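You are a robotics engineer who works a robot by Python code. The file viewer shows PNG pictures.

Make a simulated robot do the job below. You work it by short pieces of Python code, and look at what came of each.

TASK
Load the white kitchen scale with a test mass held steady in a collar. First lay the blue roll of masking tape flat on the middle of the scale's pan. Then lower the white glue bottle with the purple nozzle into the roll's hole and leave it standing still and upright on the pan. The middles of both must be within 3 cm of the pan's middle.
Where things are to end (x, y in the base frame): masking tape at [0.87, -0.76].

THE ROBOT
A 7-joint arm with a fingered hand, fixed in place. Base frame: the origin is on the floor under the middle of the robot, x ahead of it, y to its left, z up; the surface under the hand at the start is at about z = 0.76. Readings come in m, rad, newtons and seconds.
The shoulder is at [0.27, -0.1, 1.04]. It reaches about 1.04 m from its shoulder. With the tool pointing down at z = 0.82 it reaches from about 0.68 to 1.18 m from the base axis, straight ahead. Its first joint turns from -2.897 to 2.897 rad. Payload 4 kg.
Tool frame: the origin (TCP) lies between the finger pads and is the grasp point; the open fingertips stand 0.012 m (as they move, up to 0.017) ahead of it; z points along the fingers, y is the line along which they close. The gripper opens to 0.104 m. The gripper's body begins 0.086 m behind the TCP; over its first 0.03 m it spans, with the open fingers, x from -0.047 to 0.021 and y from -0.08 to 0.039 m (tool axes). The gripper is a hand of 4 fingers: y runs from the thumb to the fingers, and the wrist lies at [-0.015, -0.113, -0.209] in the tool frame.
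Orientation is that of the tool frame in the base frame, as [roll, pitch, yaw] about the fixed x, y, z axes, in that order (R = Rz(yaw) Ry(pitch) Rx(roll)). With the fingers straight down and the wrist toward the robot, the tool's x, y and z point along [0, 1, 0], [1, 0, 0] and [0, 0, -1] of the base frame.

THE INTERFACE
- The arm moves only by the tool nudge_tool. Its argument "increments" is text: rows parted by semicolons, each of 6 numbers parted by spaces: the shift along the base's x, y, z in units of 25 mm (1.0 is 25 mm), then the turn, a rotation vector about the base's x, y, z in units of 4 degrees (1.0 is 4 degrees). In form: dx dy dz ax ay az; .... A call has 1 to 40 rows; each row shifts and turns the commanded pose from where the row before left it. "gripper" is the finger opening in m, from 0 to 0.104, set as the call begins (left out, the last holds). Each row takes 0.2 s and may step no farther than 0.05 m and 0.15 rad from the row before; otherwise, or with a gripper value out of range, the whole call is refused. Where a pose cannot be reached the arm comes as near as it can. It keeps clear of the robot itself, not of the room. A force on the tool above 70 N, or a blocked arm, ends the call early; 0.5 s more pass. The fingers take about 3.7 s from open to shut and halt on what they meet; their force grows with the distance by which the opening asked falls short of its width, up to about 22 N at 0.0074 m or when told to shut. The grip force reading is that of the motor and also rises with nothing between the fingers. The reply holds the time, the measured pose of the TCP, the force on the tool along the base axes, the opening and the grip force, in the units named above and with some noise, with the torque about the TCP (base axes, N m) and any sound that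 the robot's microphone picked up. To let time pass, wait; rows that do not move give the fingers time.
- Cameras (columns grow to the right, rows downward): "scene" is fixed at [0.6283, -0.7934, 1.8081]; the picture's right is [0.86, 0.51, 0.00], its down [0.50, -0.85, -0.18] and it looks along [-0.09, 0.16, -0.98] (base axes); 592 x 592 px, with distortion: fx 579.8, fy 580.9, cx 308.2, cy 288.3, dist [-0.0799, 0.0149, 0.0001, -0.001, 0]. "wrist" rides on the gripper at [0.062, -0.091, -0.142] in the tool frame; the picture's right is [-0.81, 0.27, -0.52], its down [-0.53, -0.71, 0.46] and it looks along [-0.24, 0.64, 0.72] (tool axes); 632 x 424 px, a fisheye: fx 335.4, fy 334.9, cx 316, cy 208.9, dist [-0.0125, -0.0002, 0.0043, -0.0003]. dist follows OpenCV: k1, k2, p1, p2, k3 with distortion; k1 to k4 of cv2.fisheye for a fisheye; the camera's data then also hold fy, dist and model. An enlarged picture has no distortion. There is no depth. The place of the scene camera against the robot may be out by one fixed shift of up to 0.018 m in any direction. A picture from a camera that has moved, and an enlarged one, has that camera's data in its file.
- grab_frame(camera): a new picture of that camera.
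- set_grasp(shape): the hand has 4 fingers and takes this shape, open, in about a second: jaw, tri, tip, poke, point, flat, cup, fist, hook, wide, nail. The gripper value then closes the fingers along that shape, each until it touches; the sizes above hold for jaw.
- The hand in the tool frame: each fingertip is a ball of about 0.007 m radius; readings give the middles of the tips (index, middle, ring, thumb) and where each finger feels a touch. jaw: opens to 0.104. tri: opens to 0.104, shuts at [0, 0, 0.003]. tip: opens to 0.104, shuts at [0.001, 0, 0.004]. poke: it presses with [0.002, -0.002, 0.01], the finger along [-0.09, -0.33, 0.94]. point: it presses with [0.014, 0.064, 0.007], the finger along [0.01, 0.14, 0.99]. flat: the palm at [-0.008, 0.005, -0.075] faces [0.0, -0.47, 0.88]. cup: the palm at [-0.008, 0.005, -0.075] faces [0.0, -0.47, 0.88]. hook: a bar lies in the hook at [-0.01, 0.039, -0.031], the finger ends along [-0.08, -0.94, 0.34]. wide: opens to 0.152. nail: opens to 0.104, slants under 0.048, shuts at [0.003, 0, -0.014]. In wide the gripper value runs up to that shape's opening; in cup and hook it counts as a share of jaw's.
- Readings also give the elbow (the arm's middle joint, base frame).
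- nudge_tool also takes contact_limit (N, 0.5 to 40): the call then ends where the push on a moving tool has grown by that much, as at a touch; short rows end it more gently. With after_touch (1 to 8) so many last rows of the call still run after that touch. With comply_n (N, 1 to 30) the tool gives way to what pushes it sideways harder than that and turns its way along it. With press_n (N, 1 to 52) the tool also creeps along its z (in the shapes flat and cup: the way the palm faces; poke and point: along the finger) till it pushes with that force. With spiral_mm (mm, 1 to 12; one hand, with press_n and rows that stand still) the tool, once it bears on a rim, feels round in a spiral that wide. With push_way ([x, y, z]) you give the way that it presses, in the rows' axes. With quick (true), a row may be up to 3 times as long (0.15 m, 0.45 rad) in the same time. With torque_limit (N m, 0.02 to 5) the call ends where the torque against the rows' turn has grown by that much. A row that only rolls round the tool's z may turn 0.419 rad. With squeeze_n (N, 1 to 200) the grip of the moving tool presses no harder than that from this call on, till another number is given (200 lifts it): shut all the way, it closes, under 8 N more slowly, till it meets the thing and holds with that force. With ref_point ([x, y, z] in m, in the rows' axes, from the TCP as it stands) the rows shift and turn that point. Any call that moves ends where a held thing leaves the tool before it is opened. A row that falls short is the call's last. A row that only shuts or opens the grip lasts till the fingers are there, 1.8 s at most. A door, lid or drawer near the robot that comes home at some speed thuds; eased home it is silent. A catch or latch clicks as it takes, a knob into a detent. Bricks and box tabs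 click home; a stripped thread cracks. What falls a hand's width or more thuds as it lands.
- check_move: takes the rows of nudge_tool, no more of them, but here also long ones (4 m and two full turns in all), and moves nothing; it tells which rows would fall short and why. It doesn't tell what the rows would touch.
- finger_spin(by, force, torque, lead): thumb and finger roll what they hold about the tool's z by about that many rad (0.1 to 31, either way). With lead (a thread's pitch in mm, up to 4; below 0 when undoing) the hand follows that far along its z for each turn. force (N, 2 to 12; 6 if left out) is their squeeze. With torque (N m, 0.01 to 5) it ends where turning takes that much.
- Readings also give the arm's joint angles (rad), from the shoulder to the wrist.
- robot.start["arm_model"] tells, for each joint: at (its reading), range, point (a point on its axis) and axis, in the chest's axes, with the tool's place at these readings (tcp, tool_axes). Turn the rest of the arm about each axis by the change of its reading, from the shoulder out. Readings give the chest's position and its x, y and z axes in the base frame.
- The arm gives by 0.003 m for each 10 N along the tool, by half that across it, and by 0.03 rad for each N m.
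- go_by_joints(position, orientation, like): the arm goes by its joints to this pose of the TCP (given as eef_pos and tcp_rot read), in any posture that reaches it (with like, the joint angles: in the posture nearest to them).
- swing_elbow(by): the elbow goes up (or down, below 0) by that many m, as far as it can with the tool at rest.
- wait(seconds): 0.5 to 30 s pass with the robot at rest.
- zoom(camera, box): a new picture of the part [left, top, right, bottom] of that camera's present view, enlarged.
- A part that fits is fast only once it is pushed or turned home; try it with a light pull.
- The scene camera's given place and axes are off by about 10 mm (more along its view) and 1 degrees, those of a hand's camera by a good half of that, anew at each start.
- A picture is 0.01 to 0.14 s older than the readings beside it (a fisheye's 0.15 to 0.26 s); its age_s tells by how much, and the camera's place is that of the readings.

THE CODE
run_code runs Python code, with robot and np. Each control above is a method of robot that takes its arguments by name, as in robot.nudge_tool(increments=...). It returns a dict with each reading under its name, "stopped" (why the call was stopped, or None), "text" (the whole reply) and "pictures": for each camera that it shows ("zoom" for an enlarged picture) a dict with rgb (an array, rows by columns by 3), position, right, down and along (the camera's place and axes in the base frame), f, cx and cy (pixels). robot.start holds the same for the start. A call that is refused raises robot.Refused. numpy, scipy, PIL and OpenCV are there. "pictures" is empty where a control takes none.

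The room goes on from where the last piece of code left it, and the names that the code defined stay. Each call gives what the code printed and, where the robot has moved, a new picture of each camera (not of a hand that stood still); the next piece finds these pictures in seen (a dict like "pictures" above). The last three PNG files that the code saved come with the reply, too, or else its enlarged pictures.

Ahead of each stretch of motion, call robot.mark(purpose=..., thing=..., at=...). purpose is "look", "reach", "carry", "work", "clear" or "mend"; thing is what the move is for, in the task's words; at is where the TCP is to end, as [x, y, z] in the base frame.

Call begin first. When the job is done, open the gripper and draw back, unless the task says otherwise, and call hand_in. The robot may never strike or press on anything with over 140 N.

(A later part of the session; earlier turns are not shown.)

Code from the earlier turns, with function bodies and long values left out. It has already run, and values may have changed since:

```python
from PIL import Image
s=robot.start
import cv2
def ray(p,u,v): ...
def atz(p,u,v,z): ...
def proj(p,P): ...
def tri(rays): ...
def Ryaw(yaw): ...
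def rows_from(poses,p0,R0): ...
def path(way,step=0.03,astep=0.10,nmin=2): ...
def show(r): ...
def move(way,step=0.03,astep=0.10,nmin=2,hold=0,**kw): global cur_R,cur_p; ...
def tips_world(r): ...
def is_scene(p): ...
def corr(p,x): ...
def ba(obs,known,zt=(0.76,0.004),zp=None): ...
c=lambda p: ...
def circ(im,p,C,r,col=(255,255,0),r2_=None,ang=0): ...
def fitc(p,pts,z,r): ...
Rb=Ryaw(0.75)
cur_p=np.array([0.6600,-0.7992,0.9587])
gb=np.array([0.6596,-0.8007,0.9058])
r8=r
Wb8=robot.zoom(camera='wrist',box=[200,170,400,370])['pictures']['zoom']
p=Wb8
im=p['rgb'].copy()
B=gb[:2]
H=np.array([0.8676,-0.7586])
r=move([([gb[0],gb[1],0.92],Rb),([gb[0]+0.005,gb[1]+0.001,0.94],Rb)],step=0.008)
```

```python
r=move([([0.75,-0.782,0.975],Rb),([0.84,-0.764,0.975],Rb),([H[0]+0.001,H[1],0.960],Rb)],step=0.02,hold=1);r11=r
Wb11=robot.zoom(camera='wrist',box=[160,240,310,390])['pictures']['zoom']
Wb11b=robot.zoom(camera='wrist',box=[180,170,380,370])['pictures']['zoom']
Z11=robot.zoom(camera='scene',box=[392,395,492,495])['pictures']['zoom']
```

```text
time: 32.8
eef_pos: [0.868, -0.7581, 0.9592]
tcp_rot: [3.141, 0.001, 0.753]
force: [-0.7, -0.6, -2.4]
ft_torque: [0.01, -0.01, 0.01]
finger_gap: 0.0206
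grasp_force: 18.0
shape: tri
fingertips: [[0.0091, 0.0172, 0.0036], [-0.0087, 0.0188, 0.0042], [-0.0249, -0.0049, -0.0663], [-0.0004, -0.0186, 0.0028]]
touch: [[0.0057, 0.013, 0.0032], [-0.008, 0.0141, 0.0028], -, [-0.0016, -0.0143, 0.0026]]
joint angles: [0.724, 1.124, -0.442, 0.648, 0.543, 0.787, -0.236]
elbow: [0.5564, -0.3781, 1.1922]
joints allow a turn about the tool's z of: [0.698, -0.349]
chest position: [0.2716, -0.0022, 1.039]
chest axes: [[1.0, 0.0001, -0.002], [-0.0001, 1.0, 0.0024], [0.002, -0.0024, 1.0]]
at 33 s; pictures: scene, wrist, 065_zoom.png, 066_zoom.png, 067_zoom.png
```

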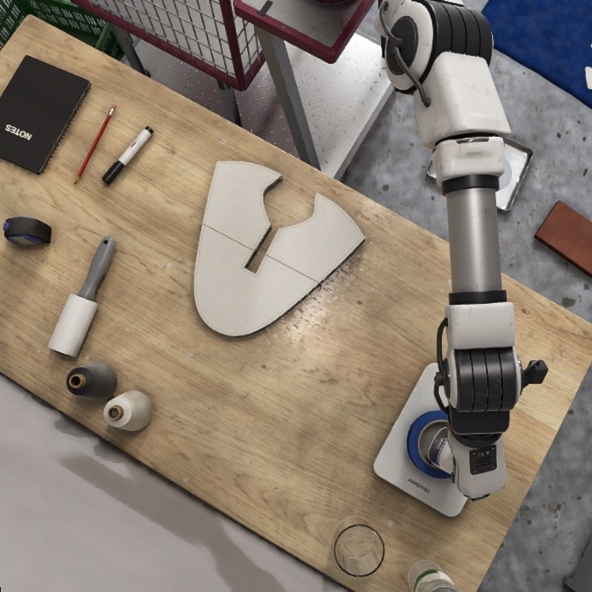

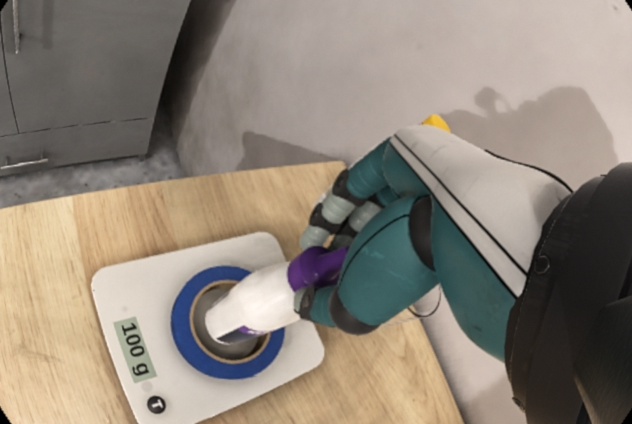

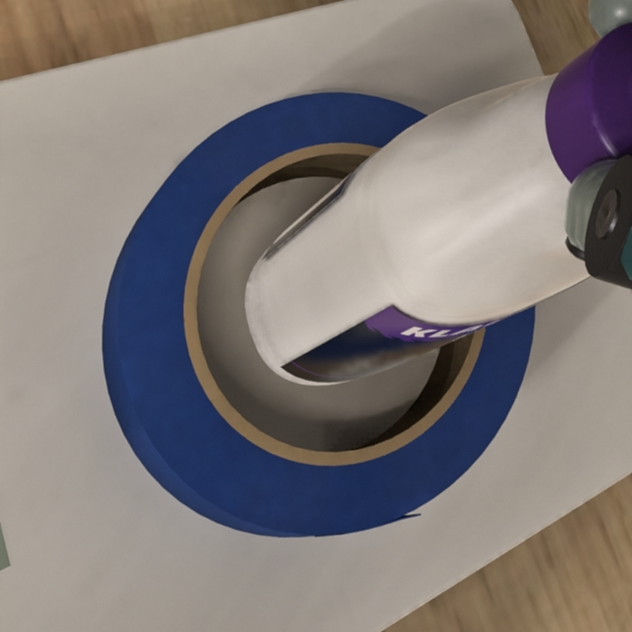

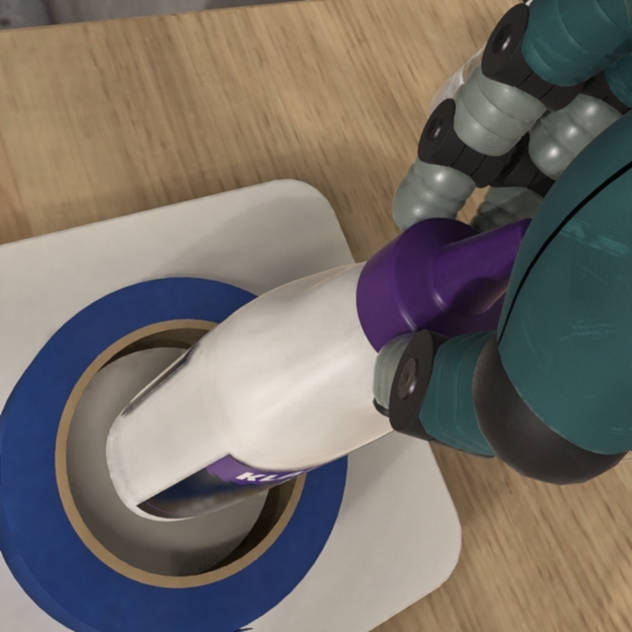

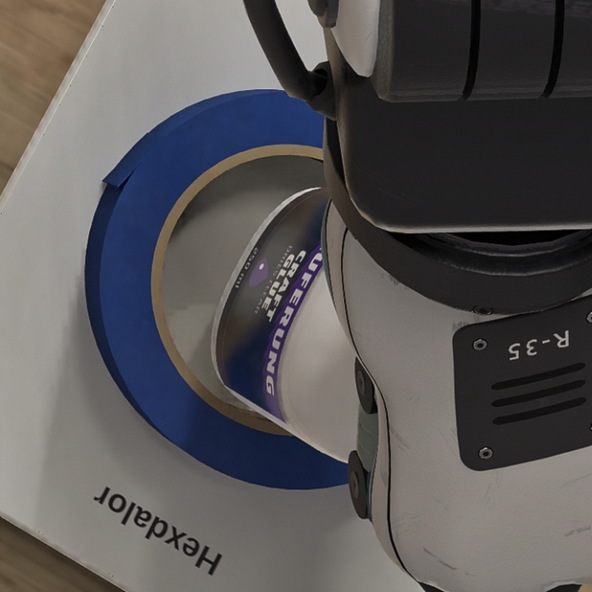

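```python
zb=0.9592-0.1452+0.003
print('hole',fitc(Wb11,[(340,153),(240,200),(198,305),(230,405),(330,452),(420,415),(470,345)],0.804,0.0377))
print(np.array([atz(c(Wb11),*q,zb)[:2]-H for q in [(258,262),(248,285),(246,310),(251,337),(265,362),(290,380),(320,385)]]))
print(np.array([atz(c(Z11),*q,zb)[:2]-H for q in [(320,187),(295,194),(262,226),(235,270),(217,315),(211,350),(218,378)]]))
for n,p in (('a',Wb11),('b',Z11)):
    im=p['rgb'].copy();circ(im,c(p),[*H,0.804],0.0377);circ(im,c(p),[*H,zb],0.021,(0,255,0),0.032,np.radians(3));Image.fromarray(im).save(n+'.png')
```

```text
hole (array([ 0.8688, -0.758 ]), array([ 0.0002, -0.0002, -0.0003,  0.0003,  0.0003, -0.0006,  0.0001]))
[[ 0.0157  0.0234]
 [ 0.0113  0.0272]
 [ 0.0059  0.0294]
 [-0.0004  0.0302]
 [-0.0071  0.0289]
 [-0.0133  0.0247]
 [-0.0173  0.0184]]
[[-0.0106  0.0295]
 [-0.0159  0.0241]
 [-0.0199  0.0114]
 [-0.0209 -0.0033]
 [-0.0195 -0.0169]
 [-0.0164 -0.0264]
 [-0.0111 -0.0322]]
at 33 s; pictures: a.png, b.png
```

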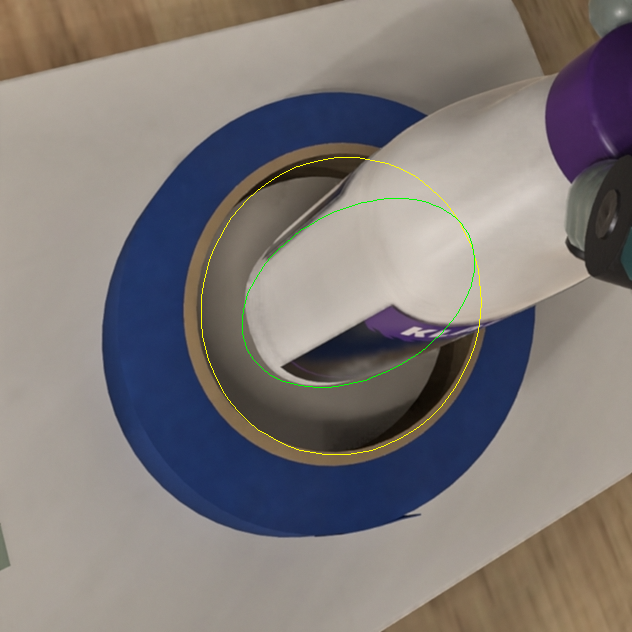

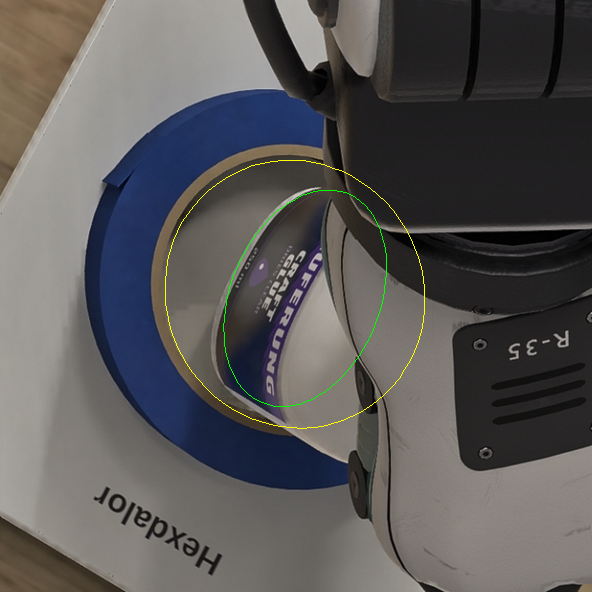

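```python
q=np.array([H[0]+0.0018,H[1]+0.002])
r=move([([q[0],q[1],0.953],Rb),([q[0],q[1],0.920],Rb)],step=0.004,contact_limit=3.5);r12=r
Wb12=robot.zoom(camera='wrist',box=[110,200,340,424])['pictures']['zoom']
Z12=robot.zoom(camera='scene',box=[392,395,492,495])['pictures']['zoom']
```

```text
time: 36.0
eef_pos: [0.8693, -0.7561, 0.925]
tcp_rot: [3.141, 0.001, 0.753]
force: [0.4, 0.3, -0.2]
ft_torque: [0.01, 0.03, -0.03]
finger_gap: 0.0205
grasp_force: 18.2
shape: tri
fingertips: [[0.009, 0.0159, 0.0032], [-0.0091, 0.0173, 0.0034], [-0.0249, -0.0049, -0.0663], [-0.0005, -0.019, 0.0032]]
touch: [[0.0061, 0.0136, 0.004], [-0.0082, 0.0134, 0.0038], -, [-0.0002, -0.0142, 0.0028]]
joint angles: [0.716, 1.14, -0.421, 0.707, 0.548, 0.712, -0.258]
elbow: [0.5608, -0.3756, 1.1827]
joints allow a turn about the tool's z of: [0.698, -0.349]
chest position: [0.2716, -0.0021, 1.039]
chest axes: [[1.0, 0.0, -0.0019], [0.0, 1.0, 0.0023], [0.0019, -0.0023, 1.0]]
stopped in row 13: the force on the tool changed by as much as was asked; the commanded pose now lies on the row's line, as far along as the tool got
at 36 s; pictures: scene, wrist, 070_zoom.png, 071_zoom.png
```

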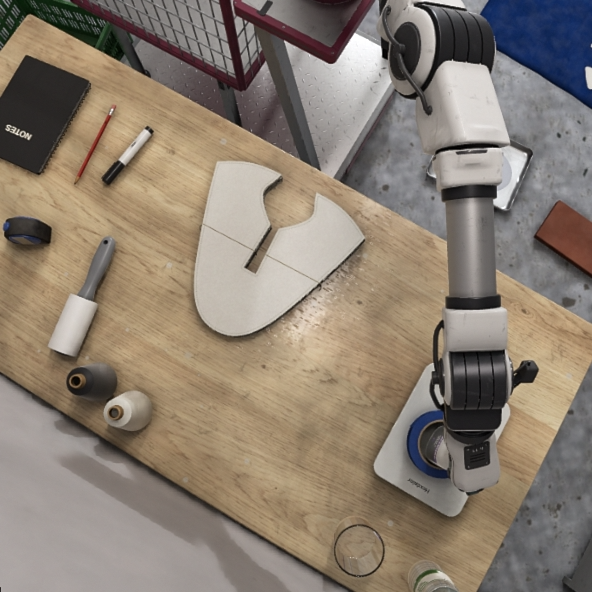

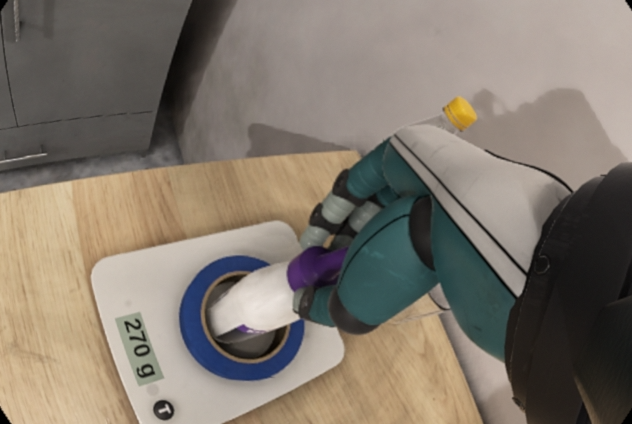

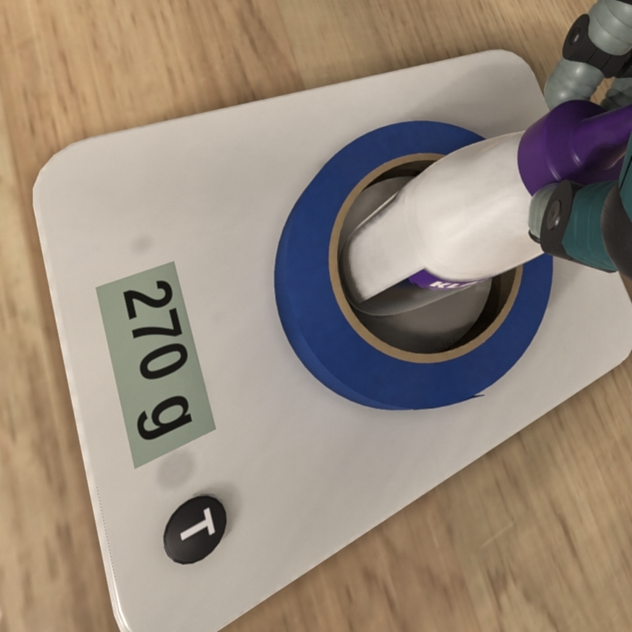

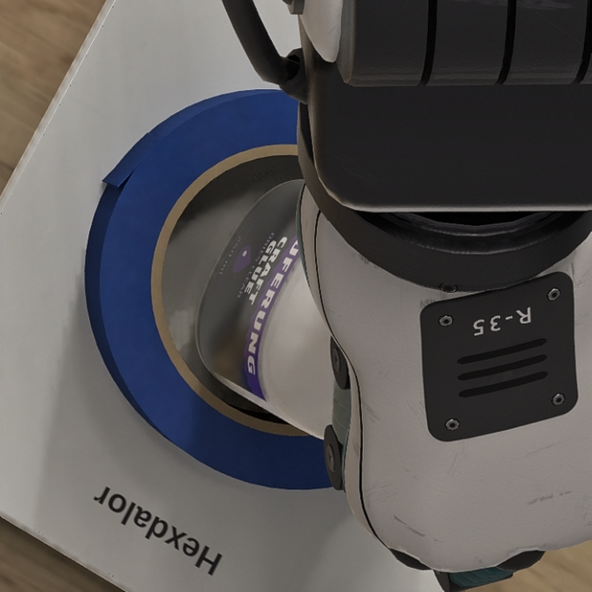

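```python
end=[0.77,-0.66,1.03]
robot.mark(purpose='clear',thing='white glue bottle with the purple nozzle',at=end)
r=robot.nudge_tool(increments='0 0 0 0 0 0',gripper=0.06);print(r['text'])
cur_R=Rb;p0=cur_p.copy()
if r['finger_gap']>0.045:
    r=move([([p0[0],p0[1],0.99],Rb),([0.84,-0.727,1.022],Rb),(end,Rb)],step=0.025,gripper=0.08)
Wf1=robot.zoom(camera='wrist',box=[140,130,360,350])['pictures']['zoom']
Zf1=robot.zoom(camera='scene',box=[362,360,522,520])['pictures']['zoom']
```

```text
time: 37.4
eef_pos: [0.8695, -0.7556, 0.9247]
tcp_rot: [3.141, 0.001, 0.753]
force: [-0.3, 1.1, 0.2]
mean force: [-0.26, 0.0, 0.0]
ft_torque: [0.03, 0.01, -0.01]
finger_gap: 0.0599
grasp_force: 0.1
shape: tri
fingertips: [[0.0091, 0.0371, 0.0045], [-0.0082, 0.0377, 0.0041], [-0.0246, -0.0069, -0.0562], [-0.0009, -0.0389, 0.0029]]
joint angles: [0.716, 1.14, -0.421, 0.709, 0.548, 0.71, -0.258]
elbow: [0.5627, -0.376, 1.1832]
joints allow a turn about the tool's z of: [0.698, -0.349]
chest position: [0.2715, -0.0021, 1.039]
chest axes: [[1.0, 0.0, -0.0019], [0.0, 1.0, 0.0023], [0.0019, -0.0023, 1.0]]
time: 40.1
eef_pos: [0.7697, -0.6597, 1.0294]
tcp_rot: [3.14, 0.001, 0.753]
force: [-0.2, 0.4, 0.0]
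ft_torque: [0.03, 0.01, 0.04]
finger_gap: 0.079
grasp_force: 0.1
shape: tri
fingertips: [[0.0085, 0.0474, 0.0043], [-0.0082, 0.0474, 0.0042], [-0.0246, -0.0069, -0.0562], [0.0003, -0.048, 0.0036]]
joint angles: [0.627, 0.639, -0.387, 1.398, 0.518, 0.531, -0.417]
elbow: [0.4893, -0.2821, 1.3567]
joints allow a turn about the tool's z of: [1.745, -1.571]
chest position: [0.2714, -0.0017, 1.039]
chest axes: [[1.0, 0.0, -0.0017], [0.0, 1.0, 0.0019], [0.0017, -0.0019, 1.0]]
at 40 s; pictures: scene, wrist, 075_zoom.png, 076_zoom.png
```

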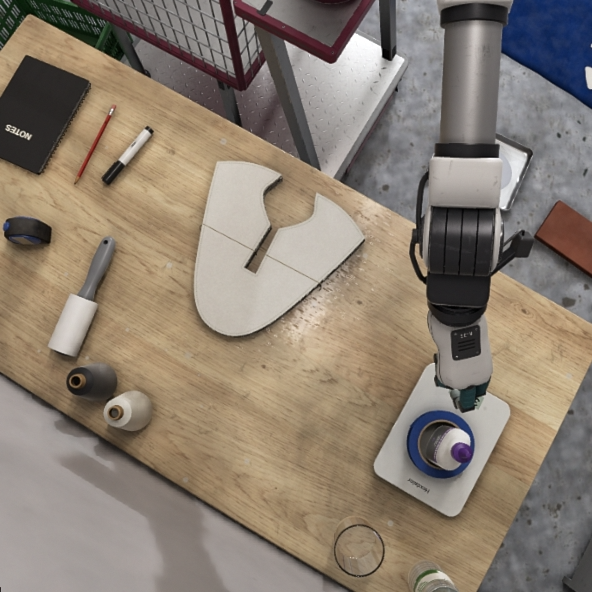

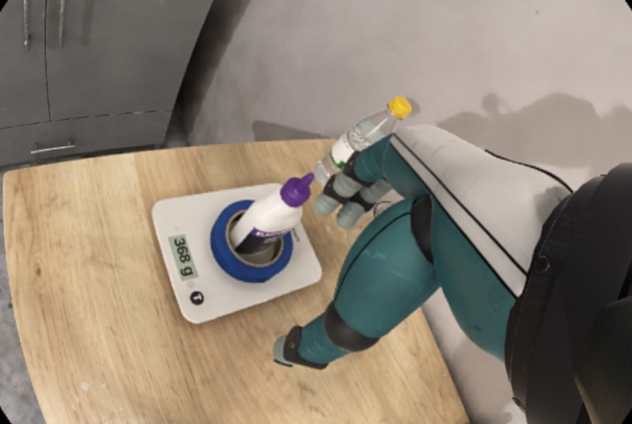

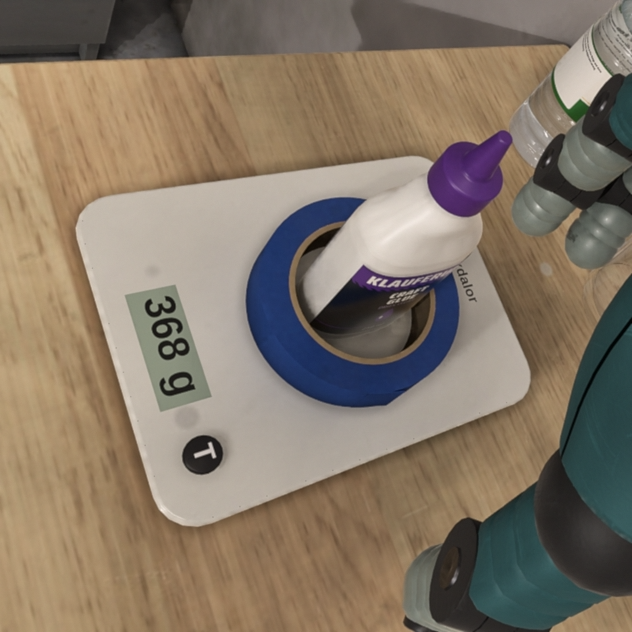

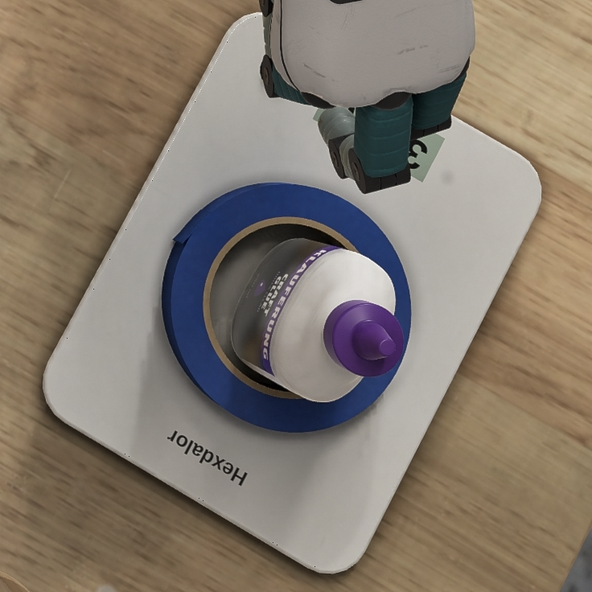

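```python
print('nozzle',tri([ray(c(Wf1),504,138),ray(c(Zf1),387,347)]))
print('tape',fitc(Zf1,[(211,305),(290,224),(235,247),(236,365)],0.804,0.0377))
Wf2=robot.zoom(camera='wrist',box=[140,130,360,350])['pictures']['zoom']
Image.fromarray(Wf2['rgb']).save('a.png')
d=np.abs(robot.grab_frame(camera='scene')['pictures']['scene']['rgb'].astype(int)-s['pictures']['scene']['rgb'].astype(int))
Image.fromarray(np.clip(d*3,0,255).astype(np.uint8)).save('b.png')
```

```text
nozzle (array([ 0.8693, -0.7577,  0.9523]), [np.float64(0.0007778931831111355), np.float64(0.0007778931831110891)])
tape (array([ 0.8136, -0.7634]), array([-0.0139,  0.0144, -0.0136,  0.0149]))
at 40 s; pictures: a.png, b.png
```

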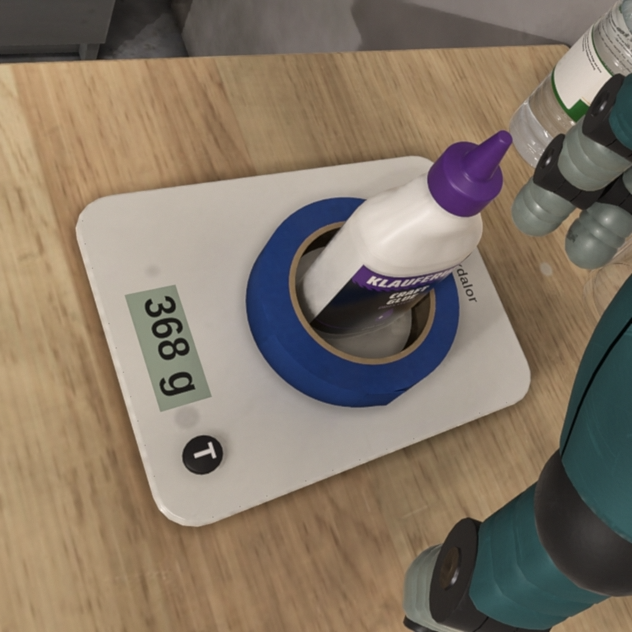

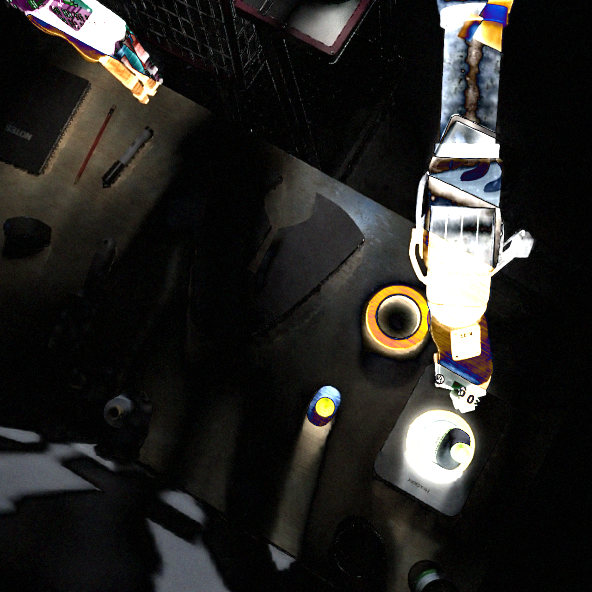

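```python
C=np.array([0.88,-0.75,0.804])
print('tape',fitc(Zf1,[(211,305),(290,224),(235,247),(236,365)],0.804,0.0377))
```

```text
tape (array([ 0.8671, -0.7577]), array([ 0.0002,  0.    , -0.0002, -0.0001]))
at 40 s; pictures: none, as the robot has not moved
```

Request:
hand_in()

```text
Handed in.
```

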